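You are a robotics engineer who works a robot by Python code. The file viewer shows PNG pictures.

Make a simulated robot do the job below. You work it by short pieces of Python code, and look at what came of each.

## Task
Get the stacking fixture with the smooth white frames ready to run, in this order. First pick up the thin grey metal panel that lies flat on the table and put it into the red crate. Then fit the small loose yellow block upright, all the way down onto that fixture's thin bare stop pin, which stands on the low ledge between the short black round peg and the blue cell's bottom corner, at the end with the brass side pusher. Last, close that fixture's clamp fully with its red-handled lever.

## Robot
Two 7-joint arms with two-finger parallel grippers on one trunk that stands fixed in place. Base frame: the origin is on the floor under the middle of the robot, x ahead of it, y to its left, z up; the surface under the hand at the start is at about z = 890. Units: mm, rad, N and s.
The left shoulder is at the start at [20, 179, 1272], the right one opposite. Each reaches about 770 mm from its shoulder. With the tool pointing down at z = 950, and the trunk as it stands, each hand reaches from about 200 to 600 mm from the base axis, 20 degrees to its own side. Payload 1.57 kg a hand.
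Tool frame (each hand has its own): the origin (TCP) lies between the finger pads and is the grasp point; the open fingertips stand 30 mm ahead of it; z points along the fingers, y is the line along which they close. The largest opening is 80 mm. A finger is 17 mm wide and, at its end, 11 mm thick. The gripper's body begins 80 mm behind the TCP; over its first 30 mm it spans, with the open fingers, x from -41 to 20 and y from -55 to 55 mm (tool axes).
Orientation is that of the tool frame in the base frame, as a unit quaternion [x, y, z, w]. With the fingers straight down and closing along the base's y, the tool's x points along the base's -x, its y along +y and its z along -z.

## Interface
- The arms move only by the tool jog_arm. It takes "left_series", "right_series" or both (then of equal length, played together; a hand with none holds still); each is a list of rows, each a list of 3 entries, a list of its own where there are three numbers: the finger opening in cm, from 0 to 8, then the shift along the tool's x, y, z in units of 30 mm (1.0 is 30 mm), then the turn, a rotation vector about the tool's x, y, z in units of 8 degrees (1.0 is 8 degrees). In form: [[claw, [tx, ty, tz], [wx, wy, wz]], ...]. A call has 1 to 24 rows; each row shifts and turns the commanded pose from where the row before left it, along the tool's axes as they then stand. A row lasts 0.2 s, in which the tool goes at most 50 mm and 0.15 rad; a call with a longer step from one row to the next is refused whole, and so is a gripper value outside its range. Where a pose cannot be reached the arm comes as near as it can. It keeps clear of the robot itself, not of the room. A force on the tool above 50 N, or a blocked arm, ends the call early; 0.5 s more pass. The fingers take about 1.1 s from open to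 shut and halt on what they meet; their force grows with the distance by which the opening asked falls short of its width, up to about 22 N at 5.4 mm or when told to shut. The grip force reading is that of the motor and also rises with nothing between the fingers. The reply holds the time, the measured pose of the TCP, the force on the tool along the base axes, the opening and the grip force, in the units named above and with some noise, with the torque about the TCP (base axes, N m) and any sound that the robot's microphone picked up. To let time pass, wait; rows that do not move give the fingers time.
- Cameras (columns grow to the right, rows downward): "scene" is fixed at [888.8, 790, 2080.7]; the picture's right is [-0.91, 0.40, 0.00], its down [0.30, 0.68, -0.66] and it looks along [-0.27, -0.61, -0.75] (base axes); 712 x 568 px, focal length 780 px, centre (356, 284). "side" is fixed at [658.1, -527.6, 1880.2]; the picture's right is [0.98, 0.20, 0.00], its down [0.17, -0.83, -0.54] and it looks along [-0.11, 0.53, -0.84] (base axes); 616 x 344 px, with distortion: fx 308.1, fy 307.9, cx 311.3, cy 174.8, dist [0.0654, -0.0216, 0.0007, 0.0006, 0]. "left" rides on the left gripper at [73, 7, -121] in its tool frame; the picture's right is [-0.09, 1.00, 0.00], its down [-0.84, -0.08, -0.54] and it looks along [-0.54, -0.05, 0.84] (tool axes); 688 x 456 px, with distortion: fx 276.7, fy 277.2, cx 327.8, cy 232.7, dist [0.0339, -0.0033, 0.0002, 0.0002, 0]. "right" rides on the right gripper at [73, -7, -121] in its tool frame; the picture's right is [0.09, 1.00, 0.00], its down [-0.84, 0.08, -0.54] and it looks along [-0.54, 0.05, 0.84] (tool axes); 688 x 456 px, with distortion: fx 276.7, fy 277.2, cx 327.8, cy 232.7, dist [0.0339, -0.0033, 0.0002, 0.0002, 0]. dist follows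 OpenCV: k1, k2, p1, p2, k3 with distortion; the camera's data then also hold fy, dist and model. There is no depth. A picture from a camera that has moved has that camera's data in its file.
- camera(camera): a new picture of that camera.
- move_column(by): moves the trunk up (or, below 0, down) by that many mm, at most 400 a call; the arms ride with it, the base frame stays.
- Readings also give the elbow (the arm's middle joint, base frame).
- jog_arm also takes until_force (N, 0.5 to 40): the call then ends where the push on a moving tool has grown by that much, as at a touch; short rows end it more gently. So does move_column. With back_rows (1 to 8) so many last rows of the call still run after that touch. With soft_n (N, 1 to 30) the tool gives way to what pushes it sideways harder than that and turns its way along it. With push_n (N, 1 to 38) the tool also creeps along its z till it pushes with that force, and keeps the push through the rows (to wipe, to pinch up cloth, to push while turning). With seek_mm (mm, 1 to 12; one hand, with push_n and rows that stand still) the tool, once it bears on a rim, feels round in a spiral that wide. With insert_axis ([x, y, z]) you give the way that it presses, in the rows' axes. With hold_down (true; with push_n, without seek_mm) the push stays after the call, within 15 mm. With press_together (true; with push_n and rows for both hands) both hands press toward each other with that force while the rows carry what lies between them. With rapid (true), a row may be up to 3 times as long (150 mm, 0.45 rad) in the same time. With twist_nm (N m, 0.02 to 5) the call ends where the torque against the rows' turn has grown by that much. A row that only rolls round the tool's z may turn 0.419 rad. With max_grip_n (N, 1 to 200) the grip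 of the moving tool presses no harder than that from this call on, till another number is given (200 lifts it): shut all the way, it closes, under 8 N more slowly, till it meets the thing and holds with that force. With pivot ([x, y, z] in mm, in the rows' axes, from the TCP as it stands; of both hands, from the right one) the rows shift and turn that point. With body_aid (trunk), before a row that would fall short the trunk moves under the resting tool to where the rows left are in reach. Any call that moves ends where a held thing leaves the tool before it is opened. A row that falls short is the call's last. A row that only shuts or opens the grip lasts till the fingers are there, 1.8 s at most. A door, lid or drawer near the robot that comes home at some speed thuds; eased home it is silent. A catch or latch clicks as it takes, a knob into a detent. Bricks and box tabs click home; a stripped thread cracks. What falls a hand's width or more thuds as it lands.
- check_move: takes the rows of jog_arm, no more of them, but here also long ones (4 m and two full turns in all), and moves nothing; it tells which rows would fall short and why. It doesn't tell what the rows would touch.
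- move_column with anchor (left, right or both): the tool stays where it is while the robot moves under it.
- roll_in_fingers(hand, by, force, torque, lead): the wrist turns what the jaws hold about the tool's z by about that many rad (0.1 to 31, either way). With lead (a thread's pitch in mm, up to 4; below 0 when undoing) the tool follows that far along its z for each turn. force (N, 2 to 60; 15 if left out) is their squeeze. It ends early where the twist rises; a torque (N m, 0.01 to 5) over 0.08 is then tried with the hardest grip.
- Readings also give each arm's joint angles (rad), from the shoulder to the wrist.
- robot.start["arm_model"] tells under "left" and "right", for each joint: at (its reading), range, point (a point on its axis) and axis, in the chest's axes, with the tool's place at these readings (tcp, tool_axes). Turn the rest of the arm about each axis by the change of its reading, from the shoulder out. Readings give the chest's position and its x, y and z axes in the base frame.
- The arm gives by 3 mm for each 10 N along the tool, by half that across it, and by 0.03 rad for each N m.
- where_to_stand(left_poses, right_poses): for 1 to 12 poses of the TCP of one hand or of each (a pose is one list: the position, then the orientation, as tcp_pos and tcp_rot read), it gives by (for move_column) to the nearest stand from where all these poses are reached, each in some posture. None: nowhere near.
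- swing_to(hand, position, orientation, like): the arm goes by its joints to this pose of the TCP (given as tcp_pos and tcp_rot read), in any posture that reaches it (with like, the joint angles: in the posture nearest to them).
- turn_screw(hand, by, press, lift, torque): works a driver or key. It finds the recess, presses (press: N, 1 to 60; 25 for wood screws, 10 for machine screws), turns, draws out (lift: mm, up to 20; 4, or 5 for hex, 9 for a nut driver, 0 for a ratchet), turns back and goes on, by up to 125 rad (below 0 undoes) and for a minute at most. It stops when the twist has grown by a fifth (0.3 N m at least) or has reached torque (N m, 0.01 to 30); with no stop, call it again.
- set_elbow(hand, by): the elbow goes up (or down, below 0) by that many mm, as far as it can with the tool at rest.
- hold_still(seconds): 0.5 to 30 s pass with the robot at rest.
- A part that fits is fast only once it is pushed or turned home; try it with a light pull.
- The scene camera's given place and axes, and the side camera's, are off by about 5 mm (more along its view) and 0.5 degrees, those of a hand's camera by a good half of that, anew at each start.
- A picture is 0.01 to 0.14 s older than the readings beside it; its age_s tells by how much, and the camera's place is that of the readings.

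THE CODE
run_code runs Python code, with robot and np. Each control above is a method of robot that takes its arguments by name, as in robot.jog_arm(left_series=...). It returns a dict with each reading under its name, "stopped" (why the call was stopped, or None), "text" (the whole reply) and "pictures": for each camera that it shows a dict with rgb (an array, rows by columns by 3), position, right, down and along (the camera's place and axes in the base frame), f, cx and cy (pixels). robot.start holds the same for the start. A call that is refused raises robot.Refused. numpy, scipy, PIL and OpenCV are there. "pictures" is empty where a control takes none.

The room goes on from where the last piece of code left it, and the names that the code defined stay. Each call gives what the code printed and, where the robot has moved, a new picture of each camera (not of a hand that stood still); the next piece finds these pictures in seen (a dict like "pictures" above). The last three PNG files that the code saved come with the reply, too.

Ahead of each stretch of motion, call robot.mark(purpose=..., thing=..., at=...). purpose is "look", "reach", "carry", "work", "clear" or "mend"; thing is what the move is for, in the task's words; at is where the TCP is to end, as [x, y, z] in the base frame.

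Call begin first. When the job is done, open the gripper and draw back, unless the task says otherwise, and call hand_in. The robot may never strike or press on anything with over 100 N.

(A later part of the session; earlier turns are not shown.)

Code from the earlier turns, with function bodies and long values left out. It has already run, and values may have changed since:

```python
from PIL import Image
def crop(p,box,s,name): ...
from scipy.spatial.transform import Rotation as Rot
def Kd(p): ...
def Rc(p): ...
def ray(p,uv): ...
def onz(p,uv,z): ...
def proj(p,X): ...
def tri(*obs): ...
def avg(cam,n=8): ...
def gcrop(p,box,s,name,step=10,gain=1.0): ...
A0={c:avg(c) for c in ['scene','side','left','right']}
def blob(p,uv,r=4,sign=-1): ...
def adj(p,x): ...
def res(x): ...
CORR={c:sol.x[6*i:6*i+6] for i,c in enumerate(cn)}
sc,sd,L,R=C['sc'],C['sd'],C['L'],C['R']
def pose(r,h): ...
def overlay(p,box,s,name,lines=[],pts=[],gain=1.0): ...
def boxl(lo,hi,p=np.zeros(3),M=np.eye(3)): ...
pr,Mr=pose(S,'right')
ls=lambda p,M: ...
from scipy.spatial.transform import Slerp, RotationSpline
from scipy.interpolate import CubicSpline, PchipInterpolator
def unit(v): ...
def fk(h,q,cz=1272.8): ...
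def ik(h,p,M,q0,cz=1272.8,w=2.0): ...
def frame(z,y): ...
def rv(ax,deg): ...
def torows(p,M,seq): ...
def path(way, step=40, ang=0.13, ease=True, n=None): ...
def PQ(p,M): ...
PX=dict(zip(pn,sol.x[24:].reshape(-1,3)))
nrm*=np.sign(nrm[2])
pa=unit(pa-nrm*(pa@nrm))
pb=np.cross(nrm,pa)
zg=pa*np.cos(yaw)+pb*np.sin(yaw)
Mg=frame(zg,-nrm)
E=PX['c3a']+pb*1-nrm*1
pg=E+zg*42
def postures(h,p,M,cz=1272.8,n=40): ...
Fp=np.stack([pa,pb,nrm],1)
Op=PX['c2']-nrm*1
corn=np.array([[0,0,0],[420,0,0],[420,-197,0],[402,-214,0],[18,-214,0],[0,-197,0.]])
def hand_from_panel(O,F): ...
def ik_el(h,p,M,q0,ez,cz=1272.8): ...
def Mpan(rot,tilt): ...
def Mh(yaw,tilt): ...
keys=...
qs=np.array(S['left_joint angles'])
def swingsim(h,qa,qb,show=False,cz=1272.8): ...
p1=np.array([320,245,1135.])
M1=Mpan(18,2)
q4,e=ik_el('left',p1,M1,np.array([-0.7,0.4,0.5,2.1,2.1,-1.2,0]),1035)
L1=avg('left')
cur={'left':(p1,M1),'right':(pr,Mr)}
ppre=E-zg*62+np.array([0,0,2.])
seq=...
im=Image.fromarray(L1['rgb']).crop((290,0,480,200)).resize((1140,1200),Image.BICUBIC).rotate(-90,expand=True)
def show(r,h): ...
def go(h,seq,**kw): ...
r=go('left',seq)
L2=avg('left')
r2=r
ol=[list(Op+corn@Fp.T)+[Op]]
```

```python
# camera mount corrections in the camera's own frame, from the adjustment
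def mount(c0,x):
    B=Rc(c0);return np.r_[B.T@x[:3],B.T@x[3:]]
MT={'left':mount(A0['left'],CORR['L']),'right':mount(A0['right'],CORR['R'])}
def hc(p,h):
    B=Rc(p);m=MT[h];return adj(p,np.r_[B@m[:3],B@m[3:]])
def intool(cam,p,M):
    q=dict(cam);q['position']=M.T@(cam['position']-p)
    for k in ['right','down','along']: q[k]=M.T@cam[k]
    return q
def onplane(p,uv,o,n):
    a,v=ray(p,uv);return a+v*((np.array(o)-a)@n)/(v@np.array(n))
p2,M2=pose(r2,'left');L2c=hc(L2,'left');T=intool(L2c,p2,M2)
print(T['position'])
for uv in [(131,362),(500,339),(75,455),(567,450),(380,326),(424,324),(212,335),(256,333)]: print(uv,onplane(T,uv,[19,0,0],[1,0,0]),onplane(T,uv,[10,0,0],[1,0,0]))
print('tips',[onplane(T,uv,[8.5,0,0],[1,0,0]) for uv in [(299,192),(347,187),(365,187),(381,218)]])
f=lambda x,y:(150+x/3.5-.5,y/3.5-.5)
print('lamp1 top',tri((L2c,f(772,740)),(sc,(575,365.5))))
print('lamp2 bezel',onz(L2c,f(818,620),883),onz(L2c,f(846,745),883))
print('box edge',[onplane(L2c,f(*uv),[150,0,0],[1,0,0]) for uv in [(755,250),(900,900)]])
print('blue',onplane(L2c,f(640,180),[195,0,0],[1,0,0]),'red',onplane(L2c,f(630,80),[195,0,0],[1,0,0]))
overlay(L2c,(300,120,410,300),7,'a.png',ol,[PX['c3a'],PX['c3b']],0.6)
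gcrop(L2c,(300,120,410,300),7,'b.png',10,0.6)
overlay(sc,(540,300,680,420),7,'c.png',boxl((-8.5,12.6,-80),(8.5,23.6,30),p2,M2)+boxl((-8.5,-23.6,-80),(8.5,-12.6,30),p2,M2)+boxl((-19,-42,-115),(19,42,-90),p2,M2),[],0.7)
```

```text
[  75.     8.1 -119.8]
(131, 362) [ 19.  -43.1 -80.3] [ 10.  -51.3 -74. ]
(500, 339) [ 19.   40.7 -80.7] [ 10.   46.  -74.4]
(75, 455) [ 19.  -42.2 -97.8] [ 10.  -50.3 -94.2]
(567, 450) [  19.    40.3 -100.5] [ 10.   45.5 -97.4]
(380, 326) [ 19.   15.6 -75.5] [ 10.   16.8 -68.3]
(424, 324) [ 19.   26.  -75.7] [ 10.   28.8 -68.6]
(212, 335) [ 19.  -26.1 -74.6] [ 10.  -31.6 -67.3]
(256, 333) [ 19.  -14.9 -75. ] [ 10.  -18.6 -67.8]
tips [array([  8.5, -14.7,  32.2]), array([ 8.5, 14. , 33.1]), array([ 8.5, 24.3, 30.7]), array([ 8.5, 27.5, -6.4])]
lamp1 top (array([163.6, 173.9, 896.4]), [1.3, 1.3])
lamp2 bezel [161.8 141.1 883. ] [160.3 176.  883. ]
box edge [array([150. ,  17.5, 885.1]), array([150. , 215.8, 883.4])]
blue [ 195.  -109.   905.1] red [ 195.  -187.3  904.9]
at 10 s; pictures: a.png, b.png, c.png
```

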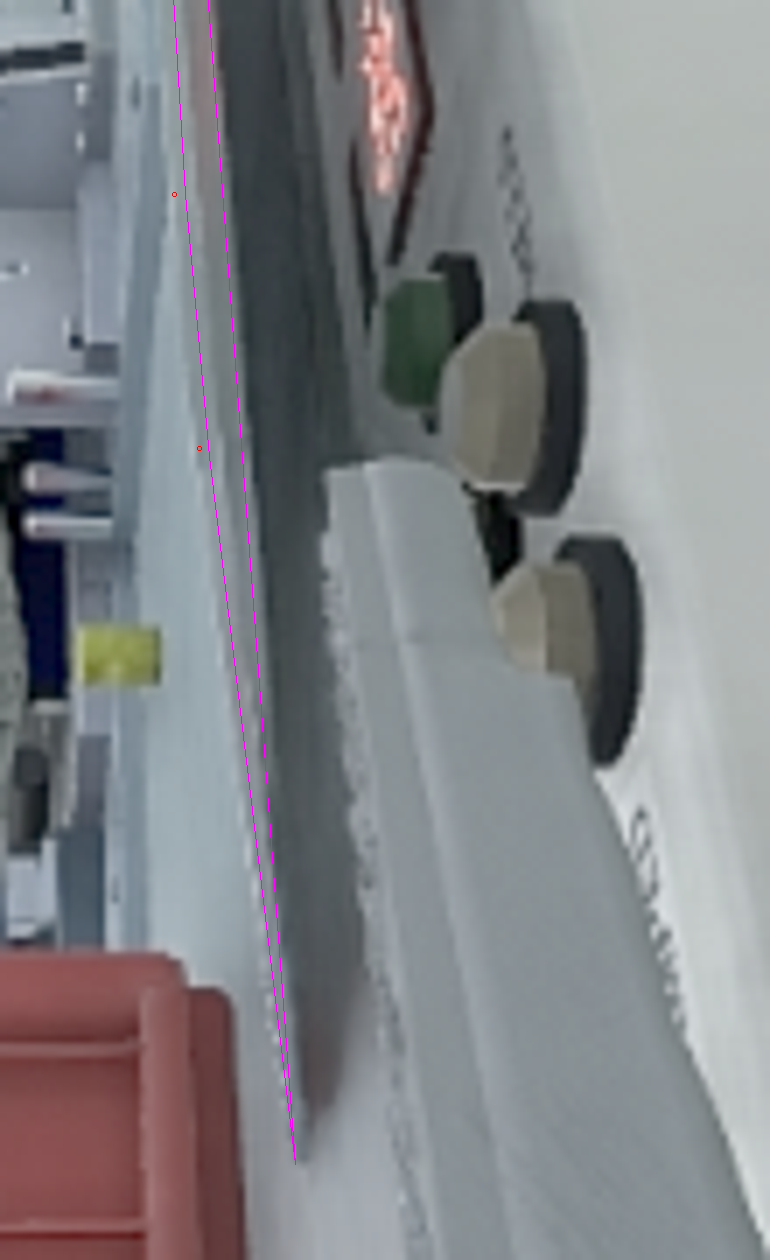

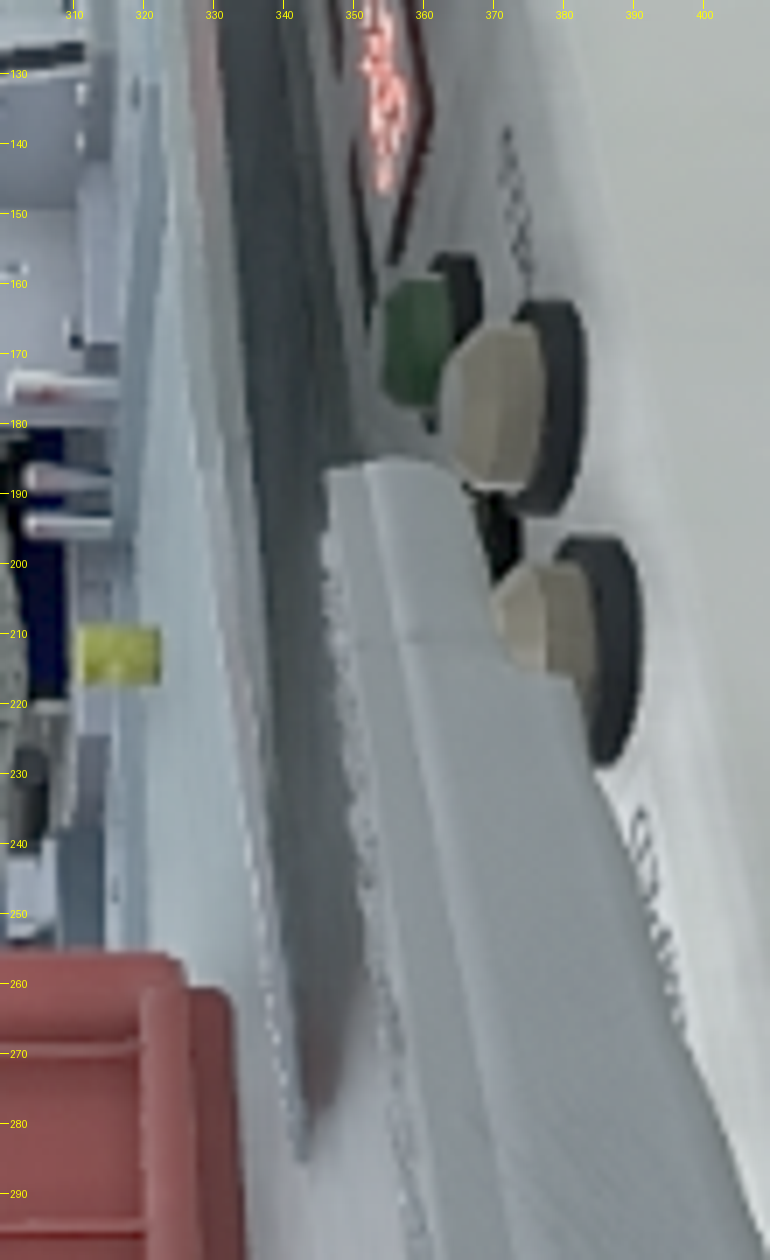

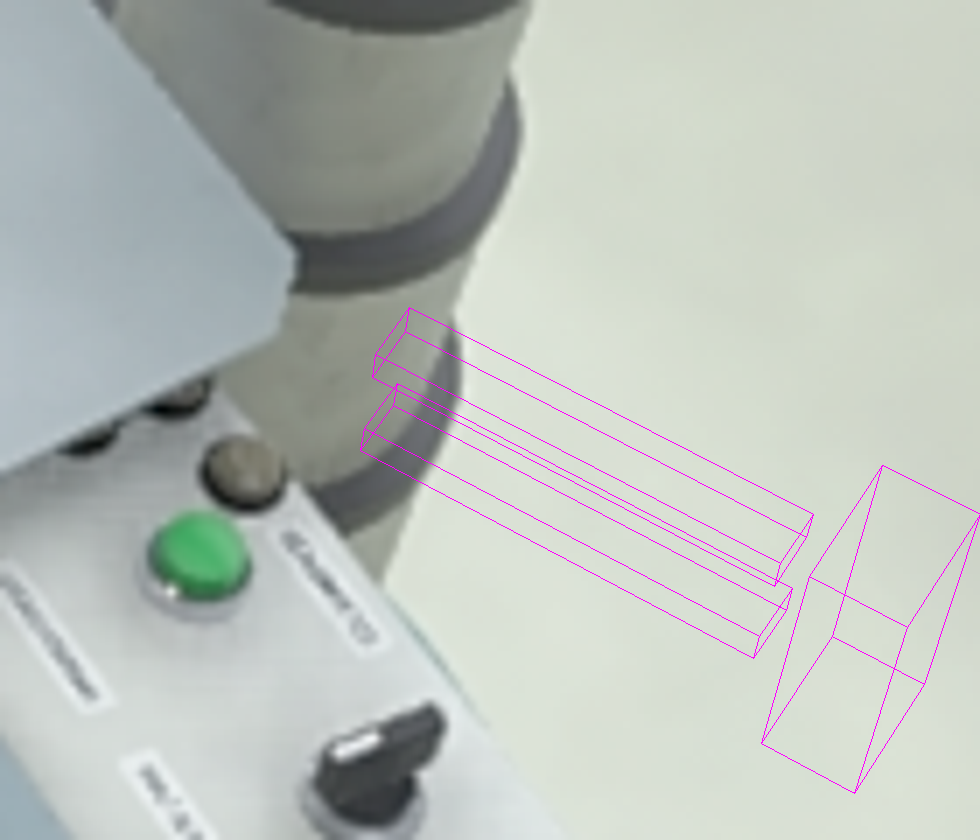

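```python
E2=PX['c3a']-pb*4-nrm*2.0
pg=E2+zg*55
robot.mark(purpose='reach',thing='thin grey metal panel',at=pg.tolist())
p0,M0=cur['left']
seq=[(1.55,E2-zg*50+nrm*1,Mg),(1.55,E2-zg*35,Mg)]+[(1.55,E2+zg*s,Mg) for s in (-15,5,25,45,55)]
r=go('left',seq,until_force=4)
L3=avg('left',4)
gcrop(L3,(230,130,460,380),5,'a.png',10,0.6)
```

```text
t 14.6 stopped None
  tcp_pos [170.8, 109.9, 923.8]
  tcp_rot [-0.219, 0.701, -0.671, 0.101]
  contact_force [-0.7, -0.6, -0.2]
  wrist_torque [0.02, 0.0, 0.0]
  finger_gap 15.6
  gripper_force 0.1
  joint angles [-0.775, 0.187, 0.284, 1.963, 1.927, -1.304, -0.164]
  elbow [-157.7, 242.0, 1050.7]
  chest [0.6, 1.0, 1273.3]
  > left joints allow a turn about the tool's z of: [2.793, -3.84]
  err [-0.3  0.7  1.7] [ 0.1 -0.1 -0. ]
at 15 s; pictures: scene, left, side, a.png
```

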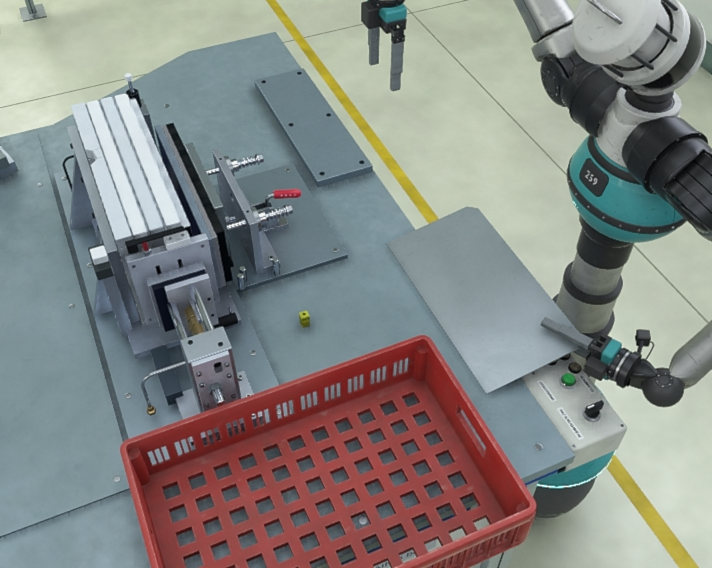

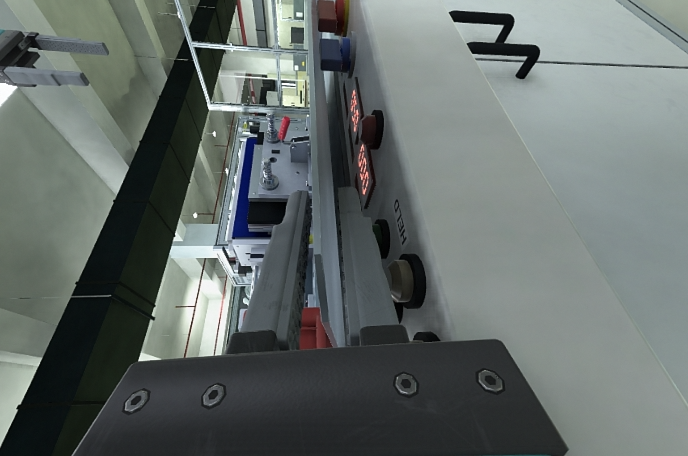

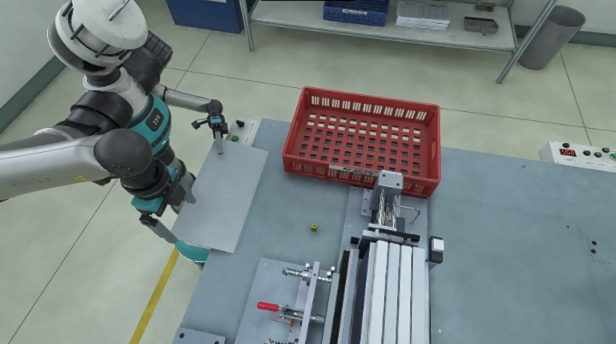

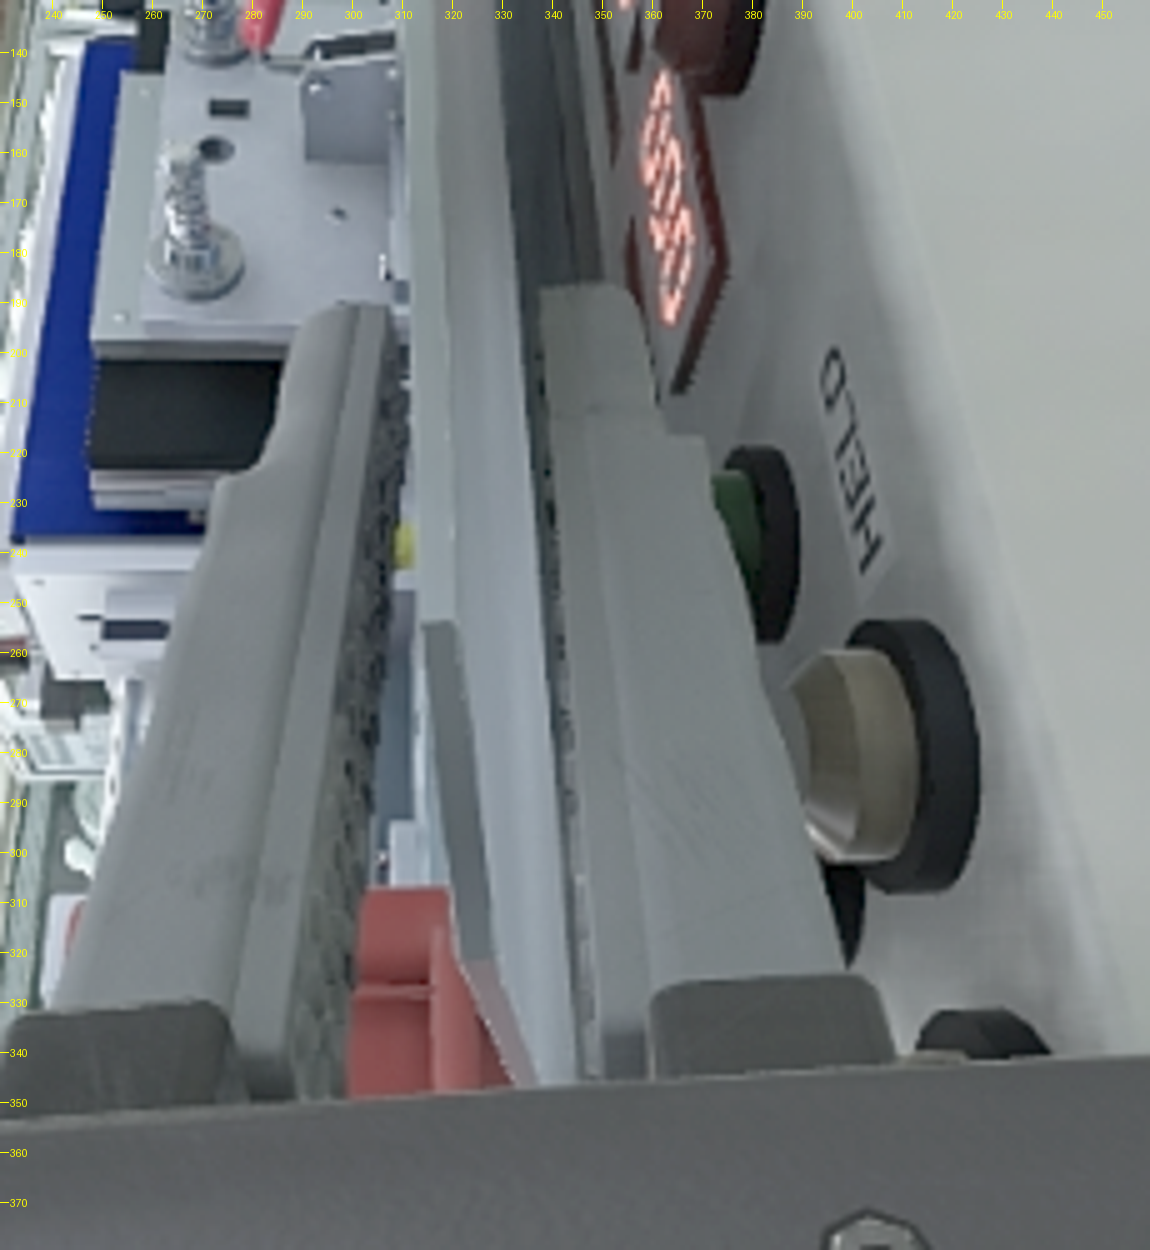

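```python
r=go('left',[(0,pg+nrm*0.5,Mg)]*3)
p0,M0=cur['left']
rel_p=Fp.T@(pg-(PX['c2']-nrm*2.0));rel_M=Fp.T@Mg
if r['left_finger_gap']<5 and abs(r['left_contact_force'][2])<8:
    robot.mark(purpose='carry',thing='thin grey metal panel',at=[570,215,1020])
    seq=[]
    for a,up,pitch in [(1.0,0.5,0.3),(2,3,0.9),(2.5,8,1.5),(2.5,16,2),(2.5,25,2)]:
        Q=rv(-pa,a);M=Q@Mg;M=rv(M[:,0],pitch)@M
        seq.append((0,Op+Q@(p0-Op)+[0,0,up],M))
        print(seq[-1][1],(seq[-1][1]+(corn-rel_p)@(M@rel_M.T).T)[:,2])
    far=(seq[-1][1]+(corn-rel_p)@(seq[-1][2]@rel_M.T).T)[:,2]
    assert far[1]>far[0]
    r=go('left',seq)
```

```text
t 15.6 stopped None
  tcp_pos [170.8, 109.9, 923.6]
  tcp_rot [-0.22, 0.7, -0.673, 0.098]
  contact_force [-1.0, -0.6, -0.3]
  wrist_torque [-0.16, 0.2, 0.03]
  finger_gap 2.8
  gripper_force 22.4
  joint angles [-0.775, 0.188, 0.283, 1.962, 1.929, -1.304, -0.159]
  elbow [-157.7, 242.0, 1050.7]
  chest [0.7, 1.0, 1273.3]
  > left joints allow a turn about the tool's z of: [2.793, -3.84]
  err [-0.4  0.7  1. ] [-0.2  0.2 -0.2]
[171.7 109.2 926.2] [893.  893.8 930.7 933.9 933.2 930. ]
[172.3 109.2 931.7] [895.8 900.4 939.9 943.1 938.9 935.3]
[172.6 109.1 938.2] [901.1 909.6 949.9 953.  945.2 941.4]
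[172.6 109.1 946.2] [909.4 921.1 960.7 963.6 952.8 948.9]
[172.6 109.1 955.2] [918.4 930.1 969.7 972.6 961.8 957.9]
t 17.9 stopped None
  tcp_pos [171.9, 110.3, 955.5]
  tcp_rot [-0.232, 0.689, -0.681, 0.088]
  contact_force [0.1, 0.1, -6.9]
  wrist_torque [1.15, 0.52, -0.01]
  finger_gap 2.8
  gripper_force 22.2
  joint angles [-0.817, 0.201, 0.307, 2.077, 1.953, -1.281, -0.049]
  elbow [-167.8, 245.7, 1060.1]
  chest [0.9, 1.0, 1273.3]
  > left joints allow a turn about the tool's z of: [2.967, -3.665]
  err [-0.7  1.2  0.3] [-0.4 -0.  -0.1]
at 18 s; pictures: scene, left, side
```

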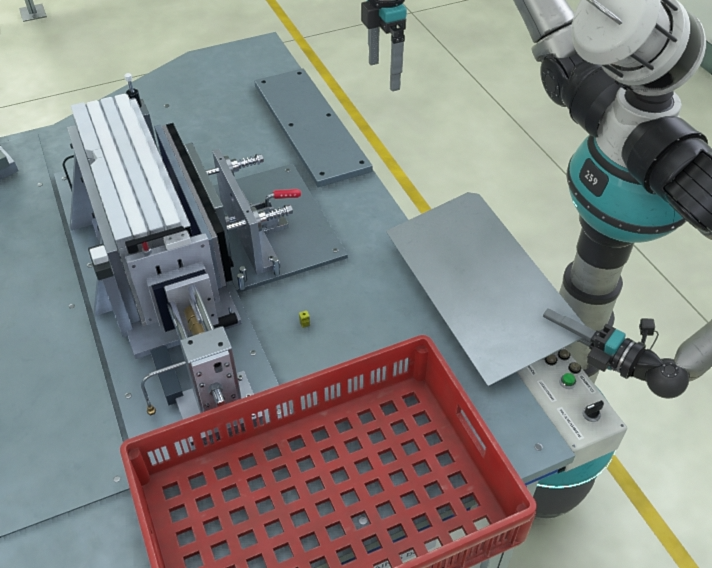

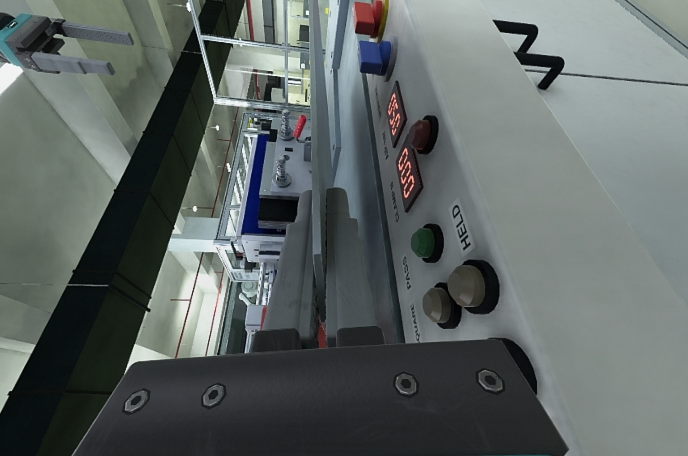

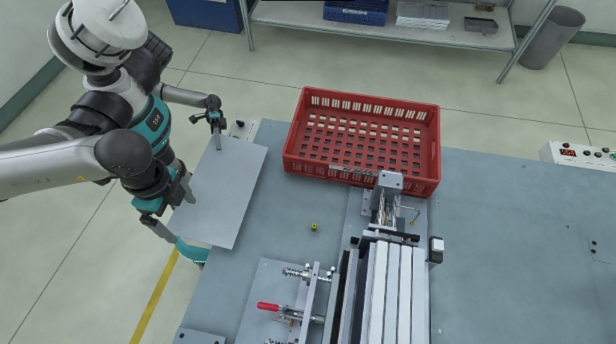

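```python
r4=r;L4=avg('left',4)
def rect(x0,x1,y0,y1,z): return [[x0,y0,z],[x1,y0,z],[x1,y1,z],[x0,y1,z],[x0,y0,z]]
def dens(l,n=8):
    l=np.array(l,float);return np.vstack([np.linspace(a,b,n) for a,b in zip(l[:-1],l[1:])])
ls=[dens(rect(445,952,88,412,899)),dens(rect(445,952,88,412,1012)),dens(rect(427,970,70,430,1012))]
overlay(sc,(110,320,550,568),3.2,'a.png',ls,[],0.7)
overlay(L,(320,50,610,350),4,'b.png',ls,[],0.7)
def fixed(c,n=4): return adj(avg(c,n),CORR['sc' if c=='scene' else 'sd'])
def pan_pts(p,M): return p+(corn-rel_p)@(M@rel_M.T).T
p,M=pose(r,'left');pp=pan_pts(p,M)
overlay(fixed('scene'),(370,170,620,400),4,'c.png',[list(pp)+[pp[0]]])
```

```text
at 18 s; pictures: a.png, b.png, c.png
```

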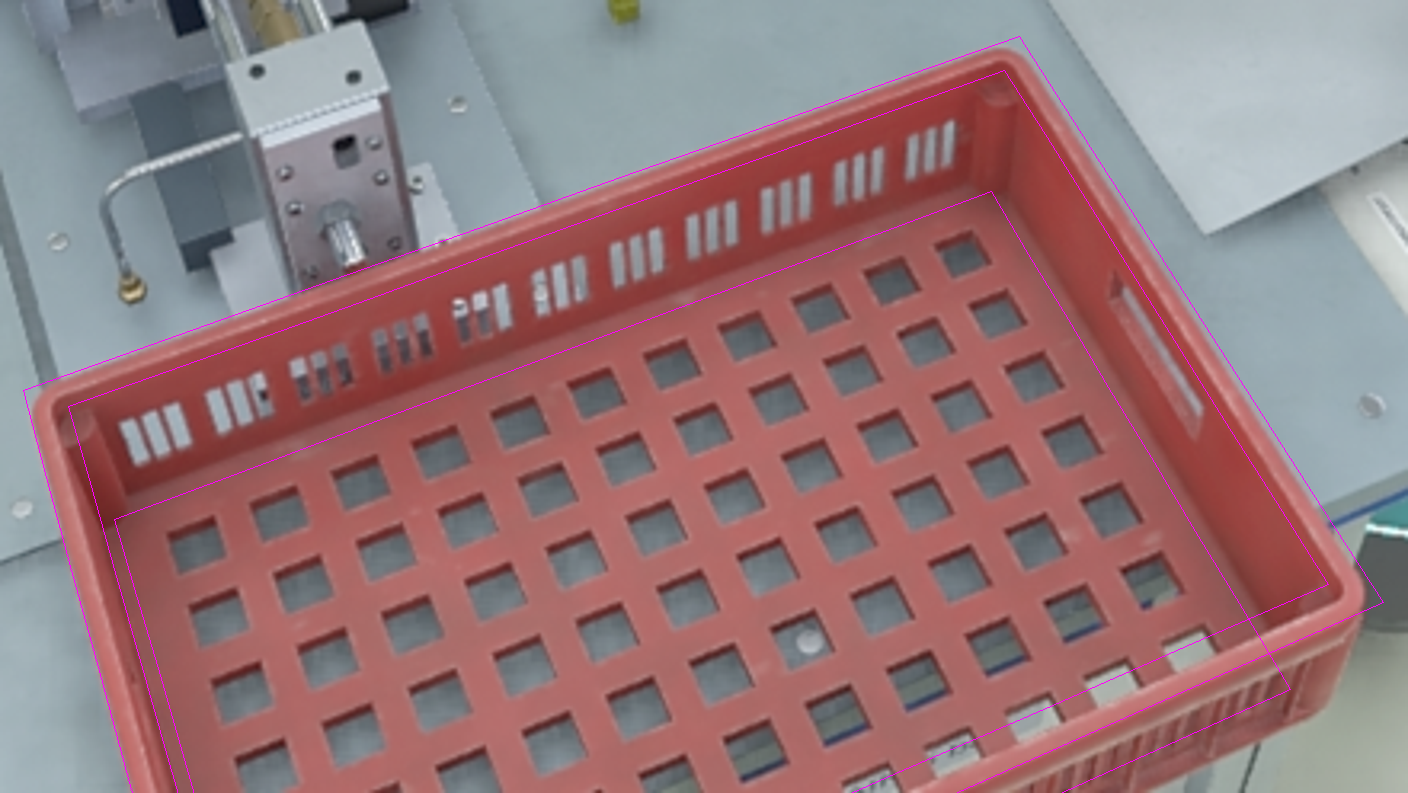

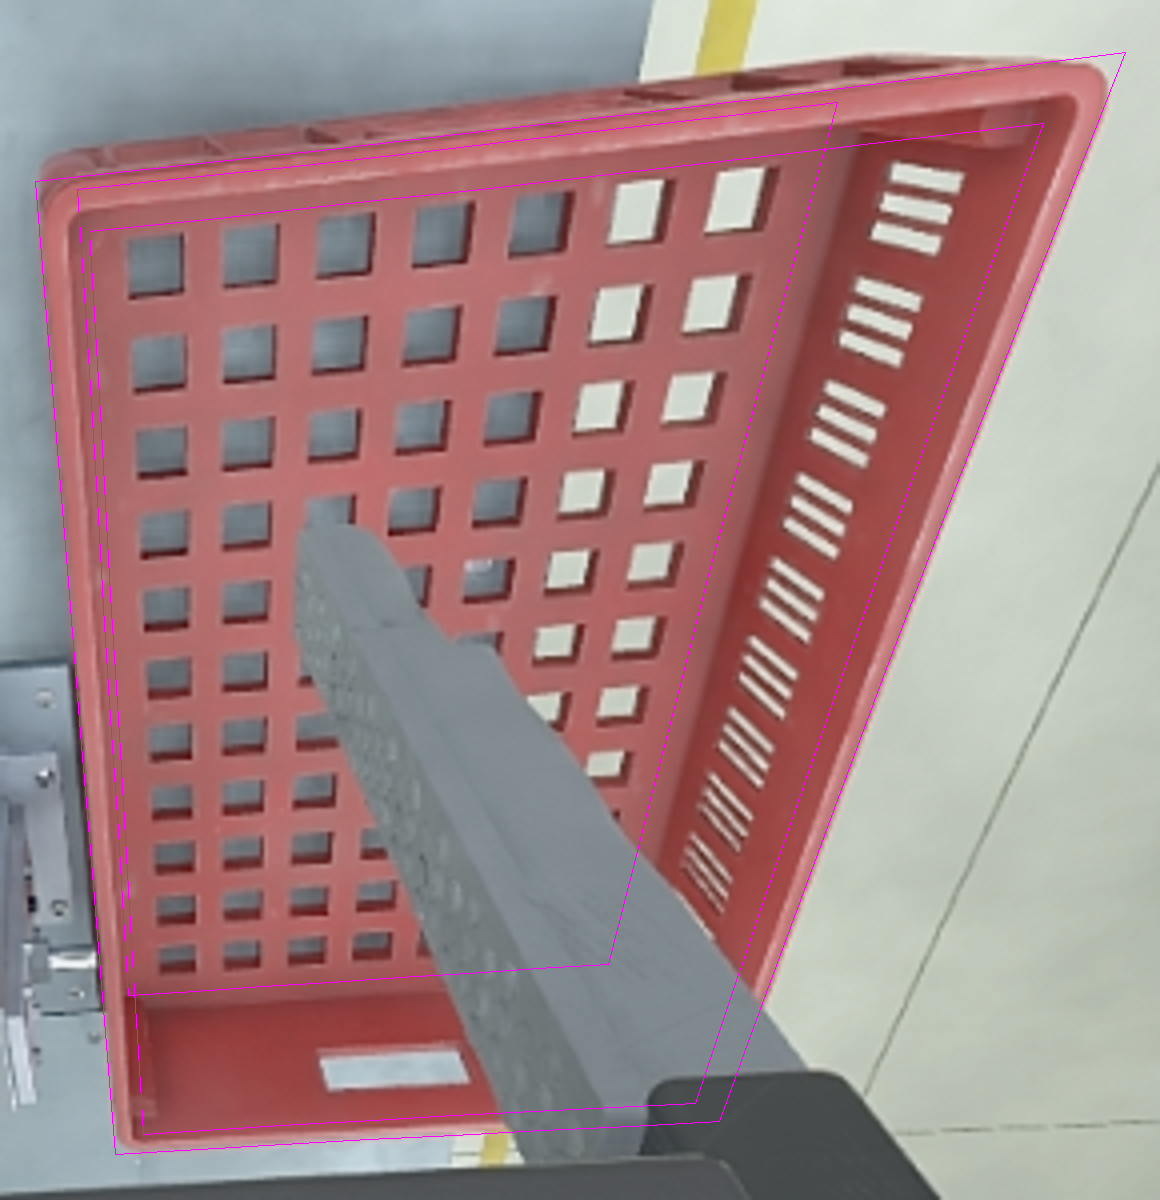

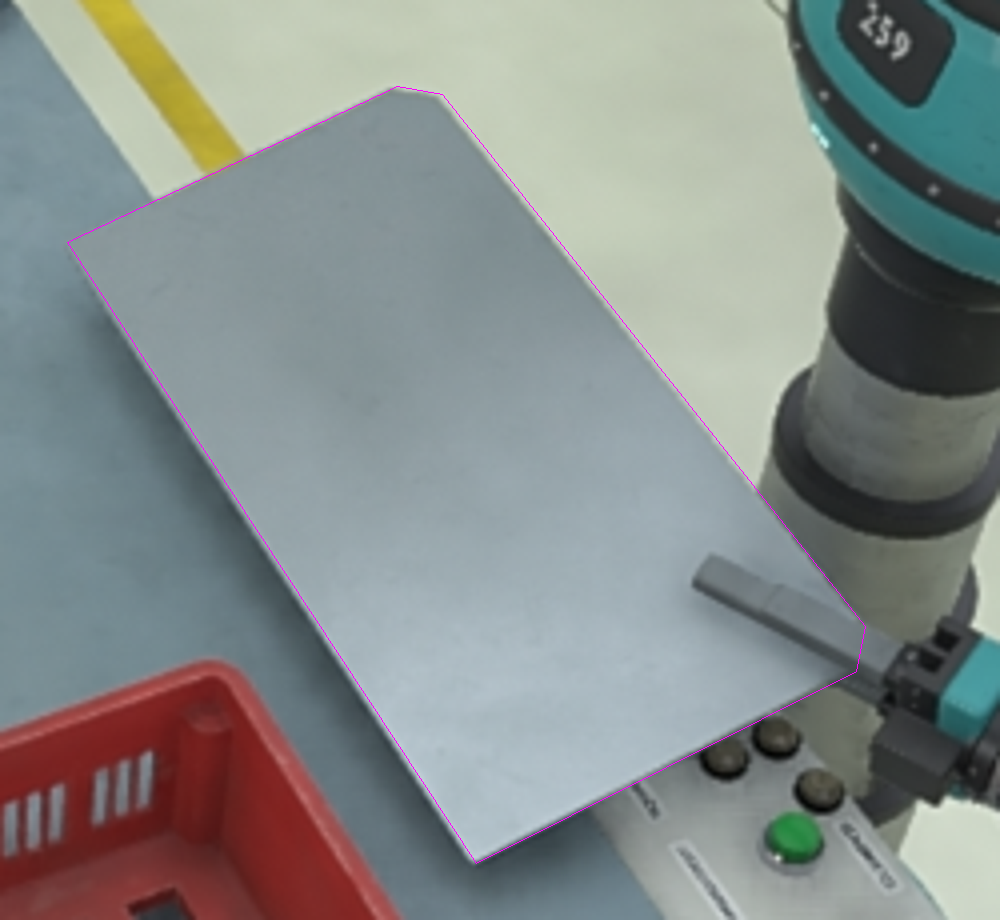

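```python
def boxpts(lo,hi,st=6):
    g=[np.linspace(a,b,max(2,int((b-a)/st)+1)) for a,b in zip(lo,hi)];return np.array(np.meshgrid(*g)).reshape(3,-1).T
def handpts(gap,h='left'):
    g=gap/2;sy=7 if h=='left' else -7;parts={}
    f=np.vstack([boxpts((-8.5,g,0),(8.5,g+11,30),4),boxpts((-8.5,g,-70),(8.5,g+15.5,0),5),boxpts((-10,g,-85),(10,g+16,-68))])
    parts['f+']=f;parts['f-']=f*[1,-1,1]
    parts['body']=boxpts((-20,-43,-118),(20,43,-80));parts['motor']=boxpts((-41,-22,-122),(-19,22,-80))
    th=np.linspace(0,2*np.pi,24);parts['wrist']=np.array([[37*np.cos(t),37*np.sin(t),z] for t in th for z in np.arange(-245,-115,10)])
    parts['cam']=boxpts((68,sy-13,-152),(100,sy+13,-116))
    return parts
def bdist(X,lo,hi):
    d=np.maximum(np.array(lo)-X,X-np.array(hi));return (np.linalg.norm(np.clip(d,0,None),axis=1)+np.minimum(d.max(1),0)).min()
OB=dict(cr_near=((426,70,890),(439,430,1012)),cr_far=((958,70,890),(970,430,1012)),cr_r=((426,70,890),(970,82,1012)),cr_l=((426,419,890),(970,430,1012)),
 pusher=((762,-25,890),(832,50,1090)),stack=((745,-650,890),(900,-140,1135)),trunk=((-110,-110,1050),(115,110,1400)),ctl=((150,-230,800),(270,318,918)),table=((270,-1000,800),(2000,329,890)),cr_floor=((426,70,880),(970,430,898)))
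def clear(parts,ob=None):
    o=ob or OB;return sorted((round(float(bdist(X,*b)),1),k,n) for k,X in parts.items() for n,b in o.items())[:2]
def handat(g,p,M,h='left'): return {k:p+X@M.T for k,X in handpts(g*10,h).items()}
pgrid=boxpts((0,-214,0),(420,0,0),15)
Fe=rv([0,1,0],21);Oe=np.array([944,368,899.])-Fe@corn[1]
pe,Me=hand_from_panel(Oe,Fe);print(pe)
p0,M0=cur['left']
way=[(0,p0,M0),(0,np.array([200,160,1040.]),Slerp([0,1],Rot.from_matrix([M0,Mpan(10,0)]))(0.5).as_matrix()),(0,np.array([270,235,1085.]),Mpan(20,0)),(0,np.array([365,280,1100.]),Mpan(45,1)),(0,np.array([470,270,1105.]),Mpan(70,3)),(0,np.array([545,208,1095.]),Mpan(88,8)),(0,pe+[0,0,15],Me)]
seqc=path(way,step=30,ang=0.1);print(len(seqc))
for g,p,M in seqc:
    print(p,clear({'panel':p+(pgrid-rel_p)@(M@rel_M.T).T}),clear(handat(0.3,p,M))[0])
# laying down
def lay(h,s,al,gap,back=0):
    K=np.array([944-np.sqrt(420**2-h**2),171,898+h]);M=Mh(27.6,al)
    return (gap/10,K+M[:,0]*3+M[:,2]*(s-30)-M[:,1]*gap/2-back*np.array([np.cos(.48),np.sin(.48),0]),M)
wl=[(0.3,pe,Me),lay(138,85,26,35),lay(108,85,39,70),lay(72,66,51,80),lay(34,27,59,80),lay(10,0,63,80),lay(10,0,64,80,6)]
seql=path(wl,step=12,ang=0.07);print(len(seql))
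for g,p,M in seql: print(round(g,1),p,clear(handat(g,p,M)))
print(robot.check_move(left_series=torows(p0,M0,way[1:]+wl))['text'])
```

```text
[ 599.2  191.2 1031.3]
22
[175.2 117.2 973.9] [(36.5, 'panel', 'ctl'), (50.5, 'panel', 'table')] (14.9, 'body', 'ctl')
[ 182.3  131.8 1002.5] [(52.1, 'panel', 'trunk'), (65.7, 'panel', 'cr_near')] (43.2, 'body', 'ctl')
[ 192.1  147.9 1026.6] [(46.9, 'panel', 'trunk'), (52.1, 'panel', 'cr_near')] (66.9, 'body', 'ctl')
[ 203.8  165.6 1045. ] [(38.6, 'panel', 'cr_near'), (38.6, 'panel', 'cr_r')] (85.1, 'body', 'ctl')
[ 220.6  187.3 1060.6] [(38.0, 'panel', 'cr_near'), (38.0, 'panel', 'cr_r')] (100.6, 'body', 'ctl')
[ 241.5  210.4 1073.7] [(55.2, 'panel', 'cr_near'), (55.3, 'panel', 'cr_r')] (113.3, 'body', 'ctl')
[ 263.5  230.3 1083. ] [(69.5, 'panel', 'cr_r'), (69.6, 'panel', 'cr_near')] (122.2, 'body', 'ctl')
[ 284.7  245.2 1088.6] [(75.9, 'panel', 'cr_r'), (76.1, 'panel', 'cr_near')] (127.8, 'body', 'ctl')
[ 306.7  259.6 1093. ] [(78.7, 'panel', 'cr_r'), (79.5, 'panel', 'cr_near')] (112.8, 'f+', 'cr_near')
[ 329.4  271.6 1096.4] [(77.3, 'panel', 'pusher'), (80.2, 'panel', 'cr_r')] (97.5, 'f+', 'cr_near')
[ 352.7  278.9 1099. ] [(74.8, 'panel', 'pusher'), (81.3, 'panel', 'cr_r')] (85.4, 'f+', 'cr_near')
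[ 376.5  279.9 1100.8] [(71.0, 'panel', 'pusher'), (81.0, 'panel', 'cr_r')] (78.1, 'f+', 'cr_near')
[ 401.2  278.7 1102.5] [(57.3, 'panel', 'pusher'), (79.6, 'panel', 'cr_r')] (77.1, 'f+', 'cr_near')
[ 426.4  276.4 1103.9] [(35.1, 'panel', 'pusher'), (78.0, 'panel', 'cr_r')] (74.8, 'f+', 'cr_near')
[ 451.6  273.  1104.8] [(36.6, 'panel', 'pusher'), (76.0, 'panel', 'cr_r')] (76.1, 'f+', 'cr_near')
[ 476.2  268.1 1104.9] [(65.5, 'panel', 'pusher'), (78.6, 'panel', 'cr_r')] (61.1, 'body', 'cr_near')
[ 500.3  249.4 1103.2] [(77.1, 'panel', 'cr_r'), (83.4, 'panel', 'pusher')] (54.1, 'body', 'cr_near')
[ 524.1  224.  1099.6] [(65.6, 'panel', 'cr_far'), (74.8, 'panel', 'cr_r')] (53.2, 'body', 'cr_near')
[ 547.5  206.9 1094.3] [(48.1, 'panel', 'cr_far'), (54.9, 'panel', 'cr_l')] (54.2, 'body', 'cr_near')
[ 570.3  197.8 1079.3] [(26.1, 'panel', 'cr_far'), (49.5, 'panel', 'cr_l')] (53.9, 'body', 'cr_near')
[ 589.3  192.5 1058.6] [(17.5, 'panel', 'cr_far'), (42.9, 'panel', 'cr_floor')] (49.1, 'cam', 'cr_r')
[ 599.2  191.2 1046.3] [(14.0, 'panel', 'cr_far'), (16.0, 'panel', 'cr_floor')] (40.1, 'cam', 'cr_r')
14
1.0 [ 599.3  192.  1031.1] [(30.6, 'cam', 'cr_r'), (42.3, 'wrist', 'cr_near')]
2.0 [ 599.3  193.2 1030.1] [(38.7, 'cam', 'cr_r'), (44.1, 'body', 'cr_r')]
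3.1 [ 599.3  194.4 1028.4] [(46.0, 'cam', 'cr_r'), (46.2, 'body', 'cr_r')]
4.2 [ 599.2  195.7 1024.7] [(49.6, 'body', 'cr_r'), (50.7, 'cam', 'cr_r')]
5.3 [ 598.6  197.1 1015.7] [(49.5, 'cam', 'cr_r'), (51.2, 'body', 'cr_r')]
6.4 [ 597.6  198.2 1004.4] [(45.8, 'cam', 'cr_r'), (51.4, 'body', 'cr_near')]
7.1 [595.9 198.2 994. ] [(41.0, 'f+', 'cr_floor'), (42.6, 'cam', 'cr_r')]
7.5 [590.8 196.8 982.5] [(29.0, 'f+', 'cr_floor'), (37.0, 'f+', 'table')]
7.8 [583.5 194.6 971.8] [(18.2, 'f+', 'cr_floor'), (26.2, 'f+', 'table')]
8.0 [575.5 191.9 964.3] [(11.4, 'f+', 'cr_floor'), (19.4, 'f+', 'table')]
8.0 [565.3 187.7 958.6] [(7.2, 'f+', 'cr_floor'), (15.2, 'f+', 'table')]
8.0 [554.4 182.9 954.8] [(5.1, 'f+', 'cr_floor'), (13.1, 'f+', 'table')]
8.0 [545.2 178.6 952.9] [(5.0, 'f+', 'cr_floor'), (13.0, 'f+', 'table')]
8.0 [540.4 176.1 952.5] [(5.2, 'f+', 'cr_floor'), (13.2, 'f+', 'table')]
every row is in reach
at 18 s; pictures: scene, side
```

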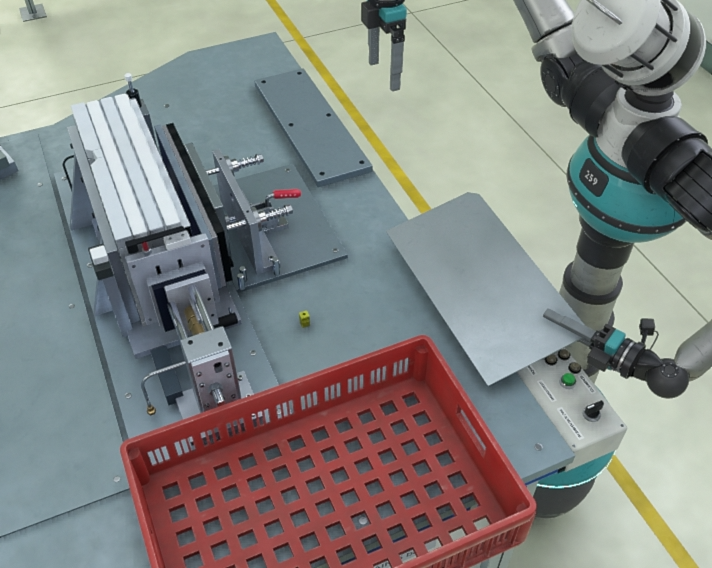

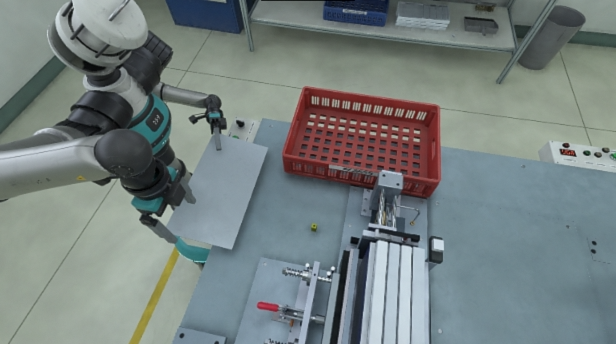

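```python
def path2(way,N,step=30,ang=0.1,ramp=(0.3,0.6,0.85),end=None):
    G=np.array([w[0] for w in way],float);Pp=np.array([w[1] for w in way],float);Rs=Rot.from_matrix([w[2] for w in way])
    d=[max(np.linalg.norm(Pp[i+1]-Pp[i])/step,(Rs[i].inv()*Rs[i+1]).magnitude()/ang,1e-3) for i in range(len(way)-1)]
    t=np.r_[0,np.cumsum(d)];w=np.ones(N);end=ramp if end is None else end
    if len(ramp): w[:len(ramp)]=ramp
    if len(end): w[-len(end):]=end[::-1]
    s=np.clip(np.cumsum(w)/w.sum()*t[-1],0,t[-1]);pp=PchipInterpolator(t,Pp)(s);rr=Slerp(t,Rs)(s)
    return [(np.interp(s[i],t,G),pp[i],rr[i].as_matrix()) for i in range(N)]
way=[way[0],way[1],(0,np.array([268,240,1085.]),Mpan(20,0)),(0,np.array([358,295,1100.]),Mpan(45,1)),(0,np.array([462,285,1105.]),Mpan(70,3)),(0,np.array([570,195,1085.]),Mpan(90,12))]
seqc=path2(way,24)
print(min(clear({'panel':p+(pgrid-rel_p)@(M@rel_M.T).T})[0] for g,p,M in seqc[2:]))
ck=robot.check_move(left_series=torows(p0,M0,seqc))['text'];print(ck)
if 'every row' in ck:
    robot.mark(purpose='carry',thing='thin grey metal panel',at=pe.tolist())
    r=go('left',seqc)
    p,M=pose(r,'left');pp=pan_pts(p,M)
    overlay(fixed('scene'),(100,280,560,568),3,'a.png',[list(pp)+[pp[0]]])
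    overlay(fixed('side'),(250,60,460,210),5,'b.png',[dens(list(pp)+[pp[0]])])
```

```text
(26.8, 'panel', 'cr_far')
every row is in reach
t 24.2 stopped None
  tcp_pos [570.4, 194.8, 1085.1]
  tcp_rot [0.639, -0.437, 0.308, -0.552]
  contact_force [0.1, 0.4, -7.1]
  wrist_torque [-0.53, 1.15, 0.02]
  finger_gap 2.8
  gripper_force 22.4
  joint angles [0.59, 0.398, -0.721, 1.758, 2.581, 1.353, -0.508]
  elbow [188.7, 276.8, 1054.0]
  chest [0.9, -0.3, 1272.3]
  > left joints allow a turn about the tool's z of: [2.793, -2.443]
  err [ 0.4 -0.2  0.1] [-0.4  0.6 -0. ]
at 24 s; pictures: scene, left, side, a.png, b.png
```

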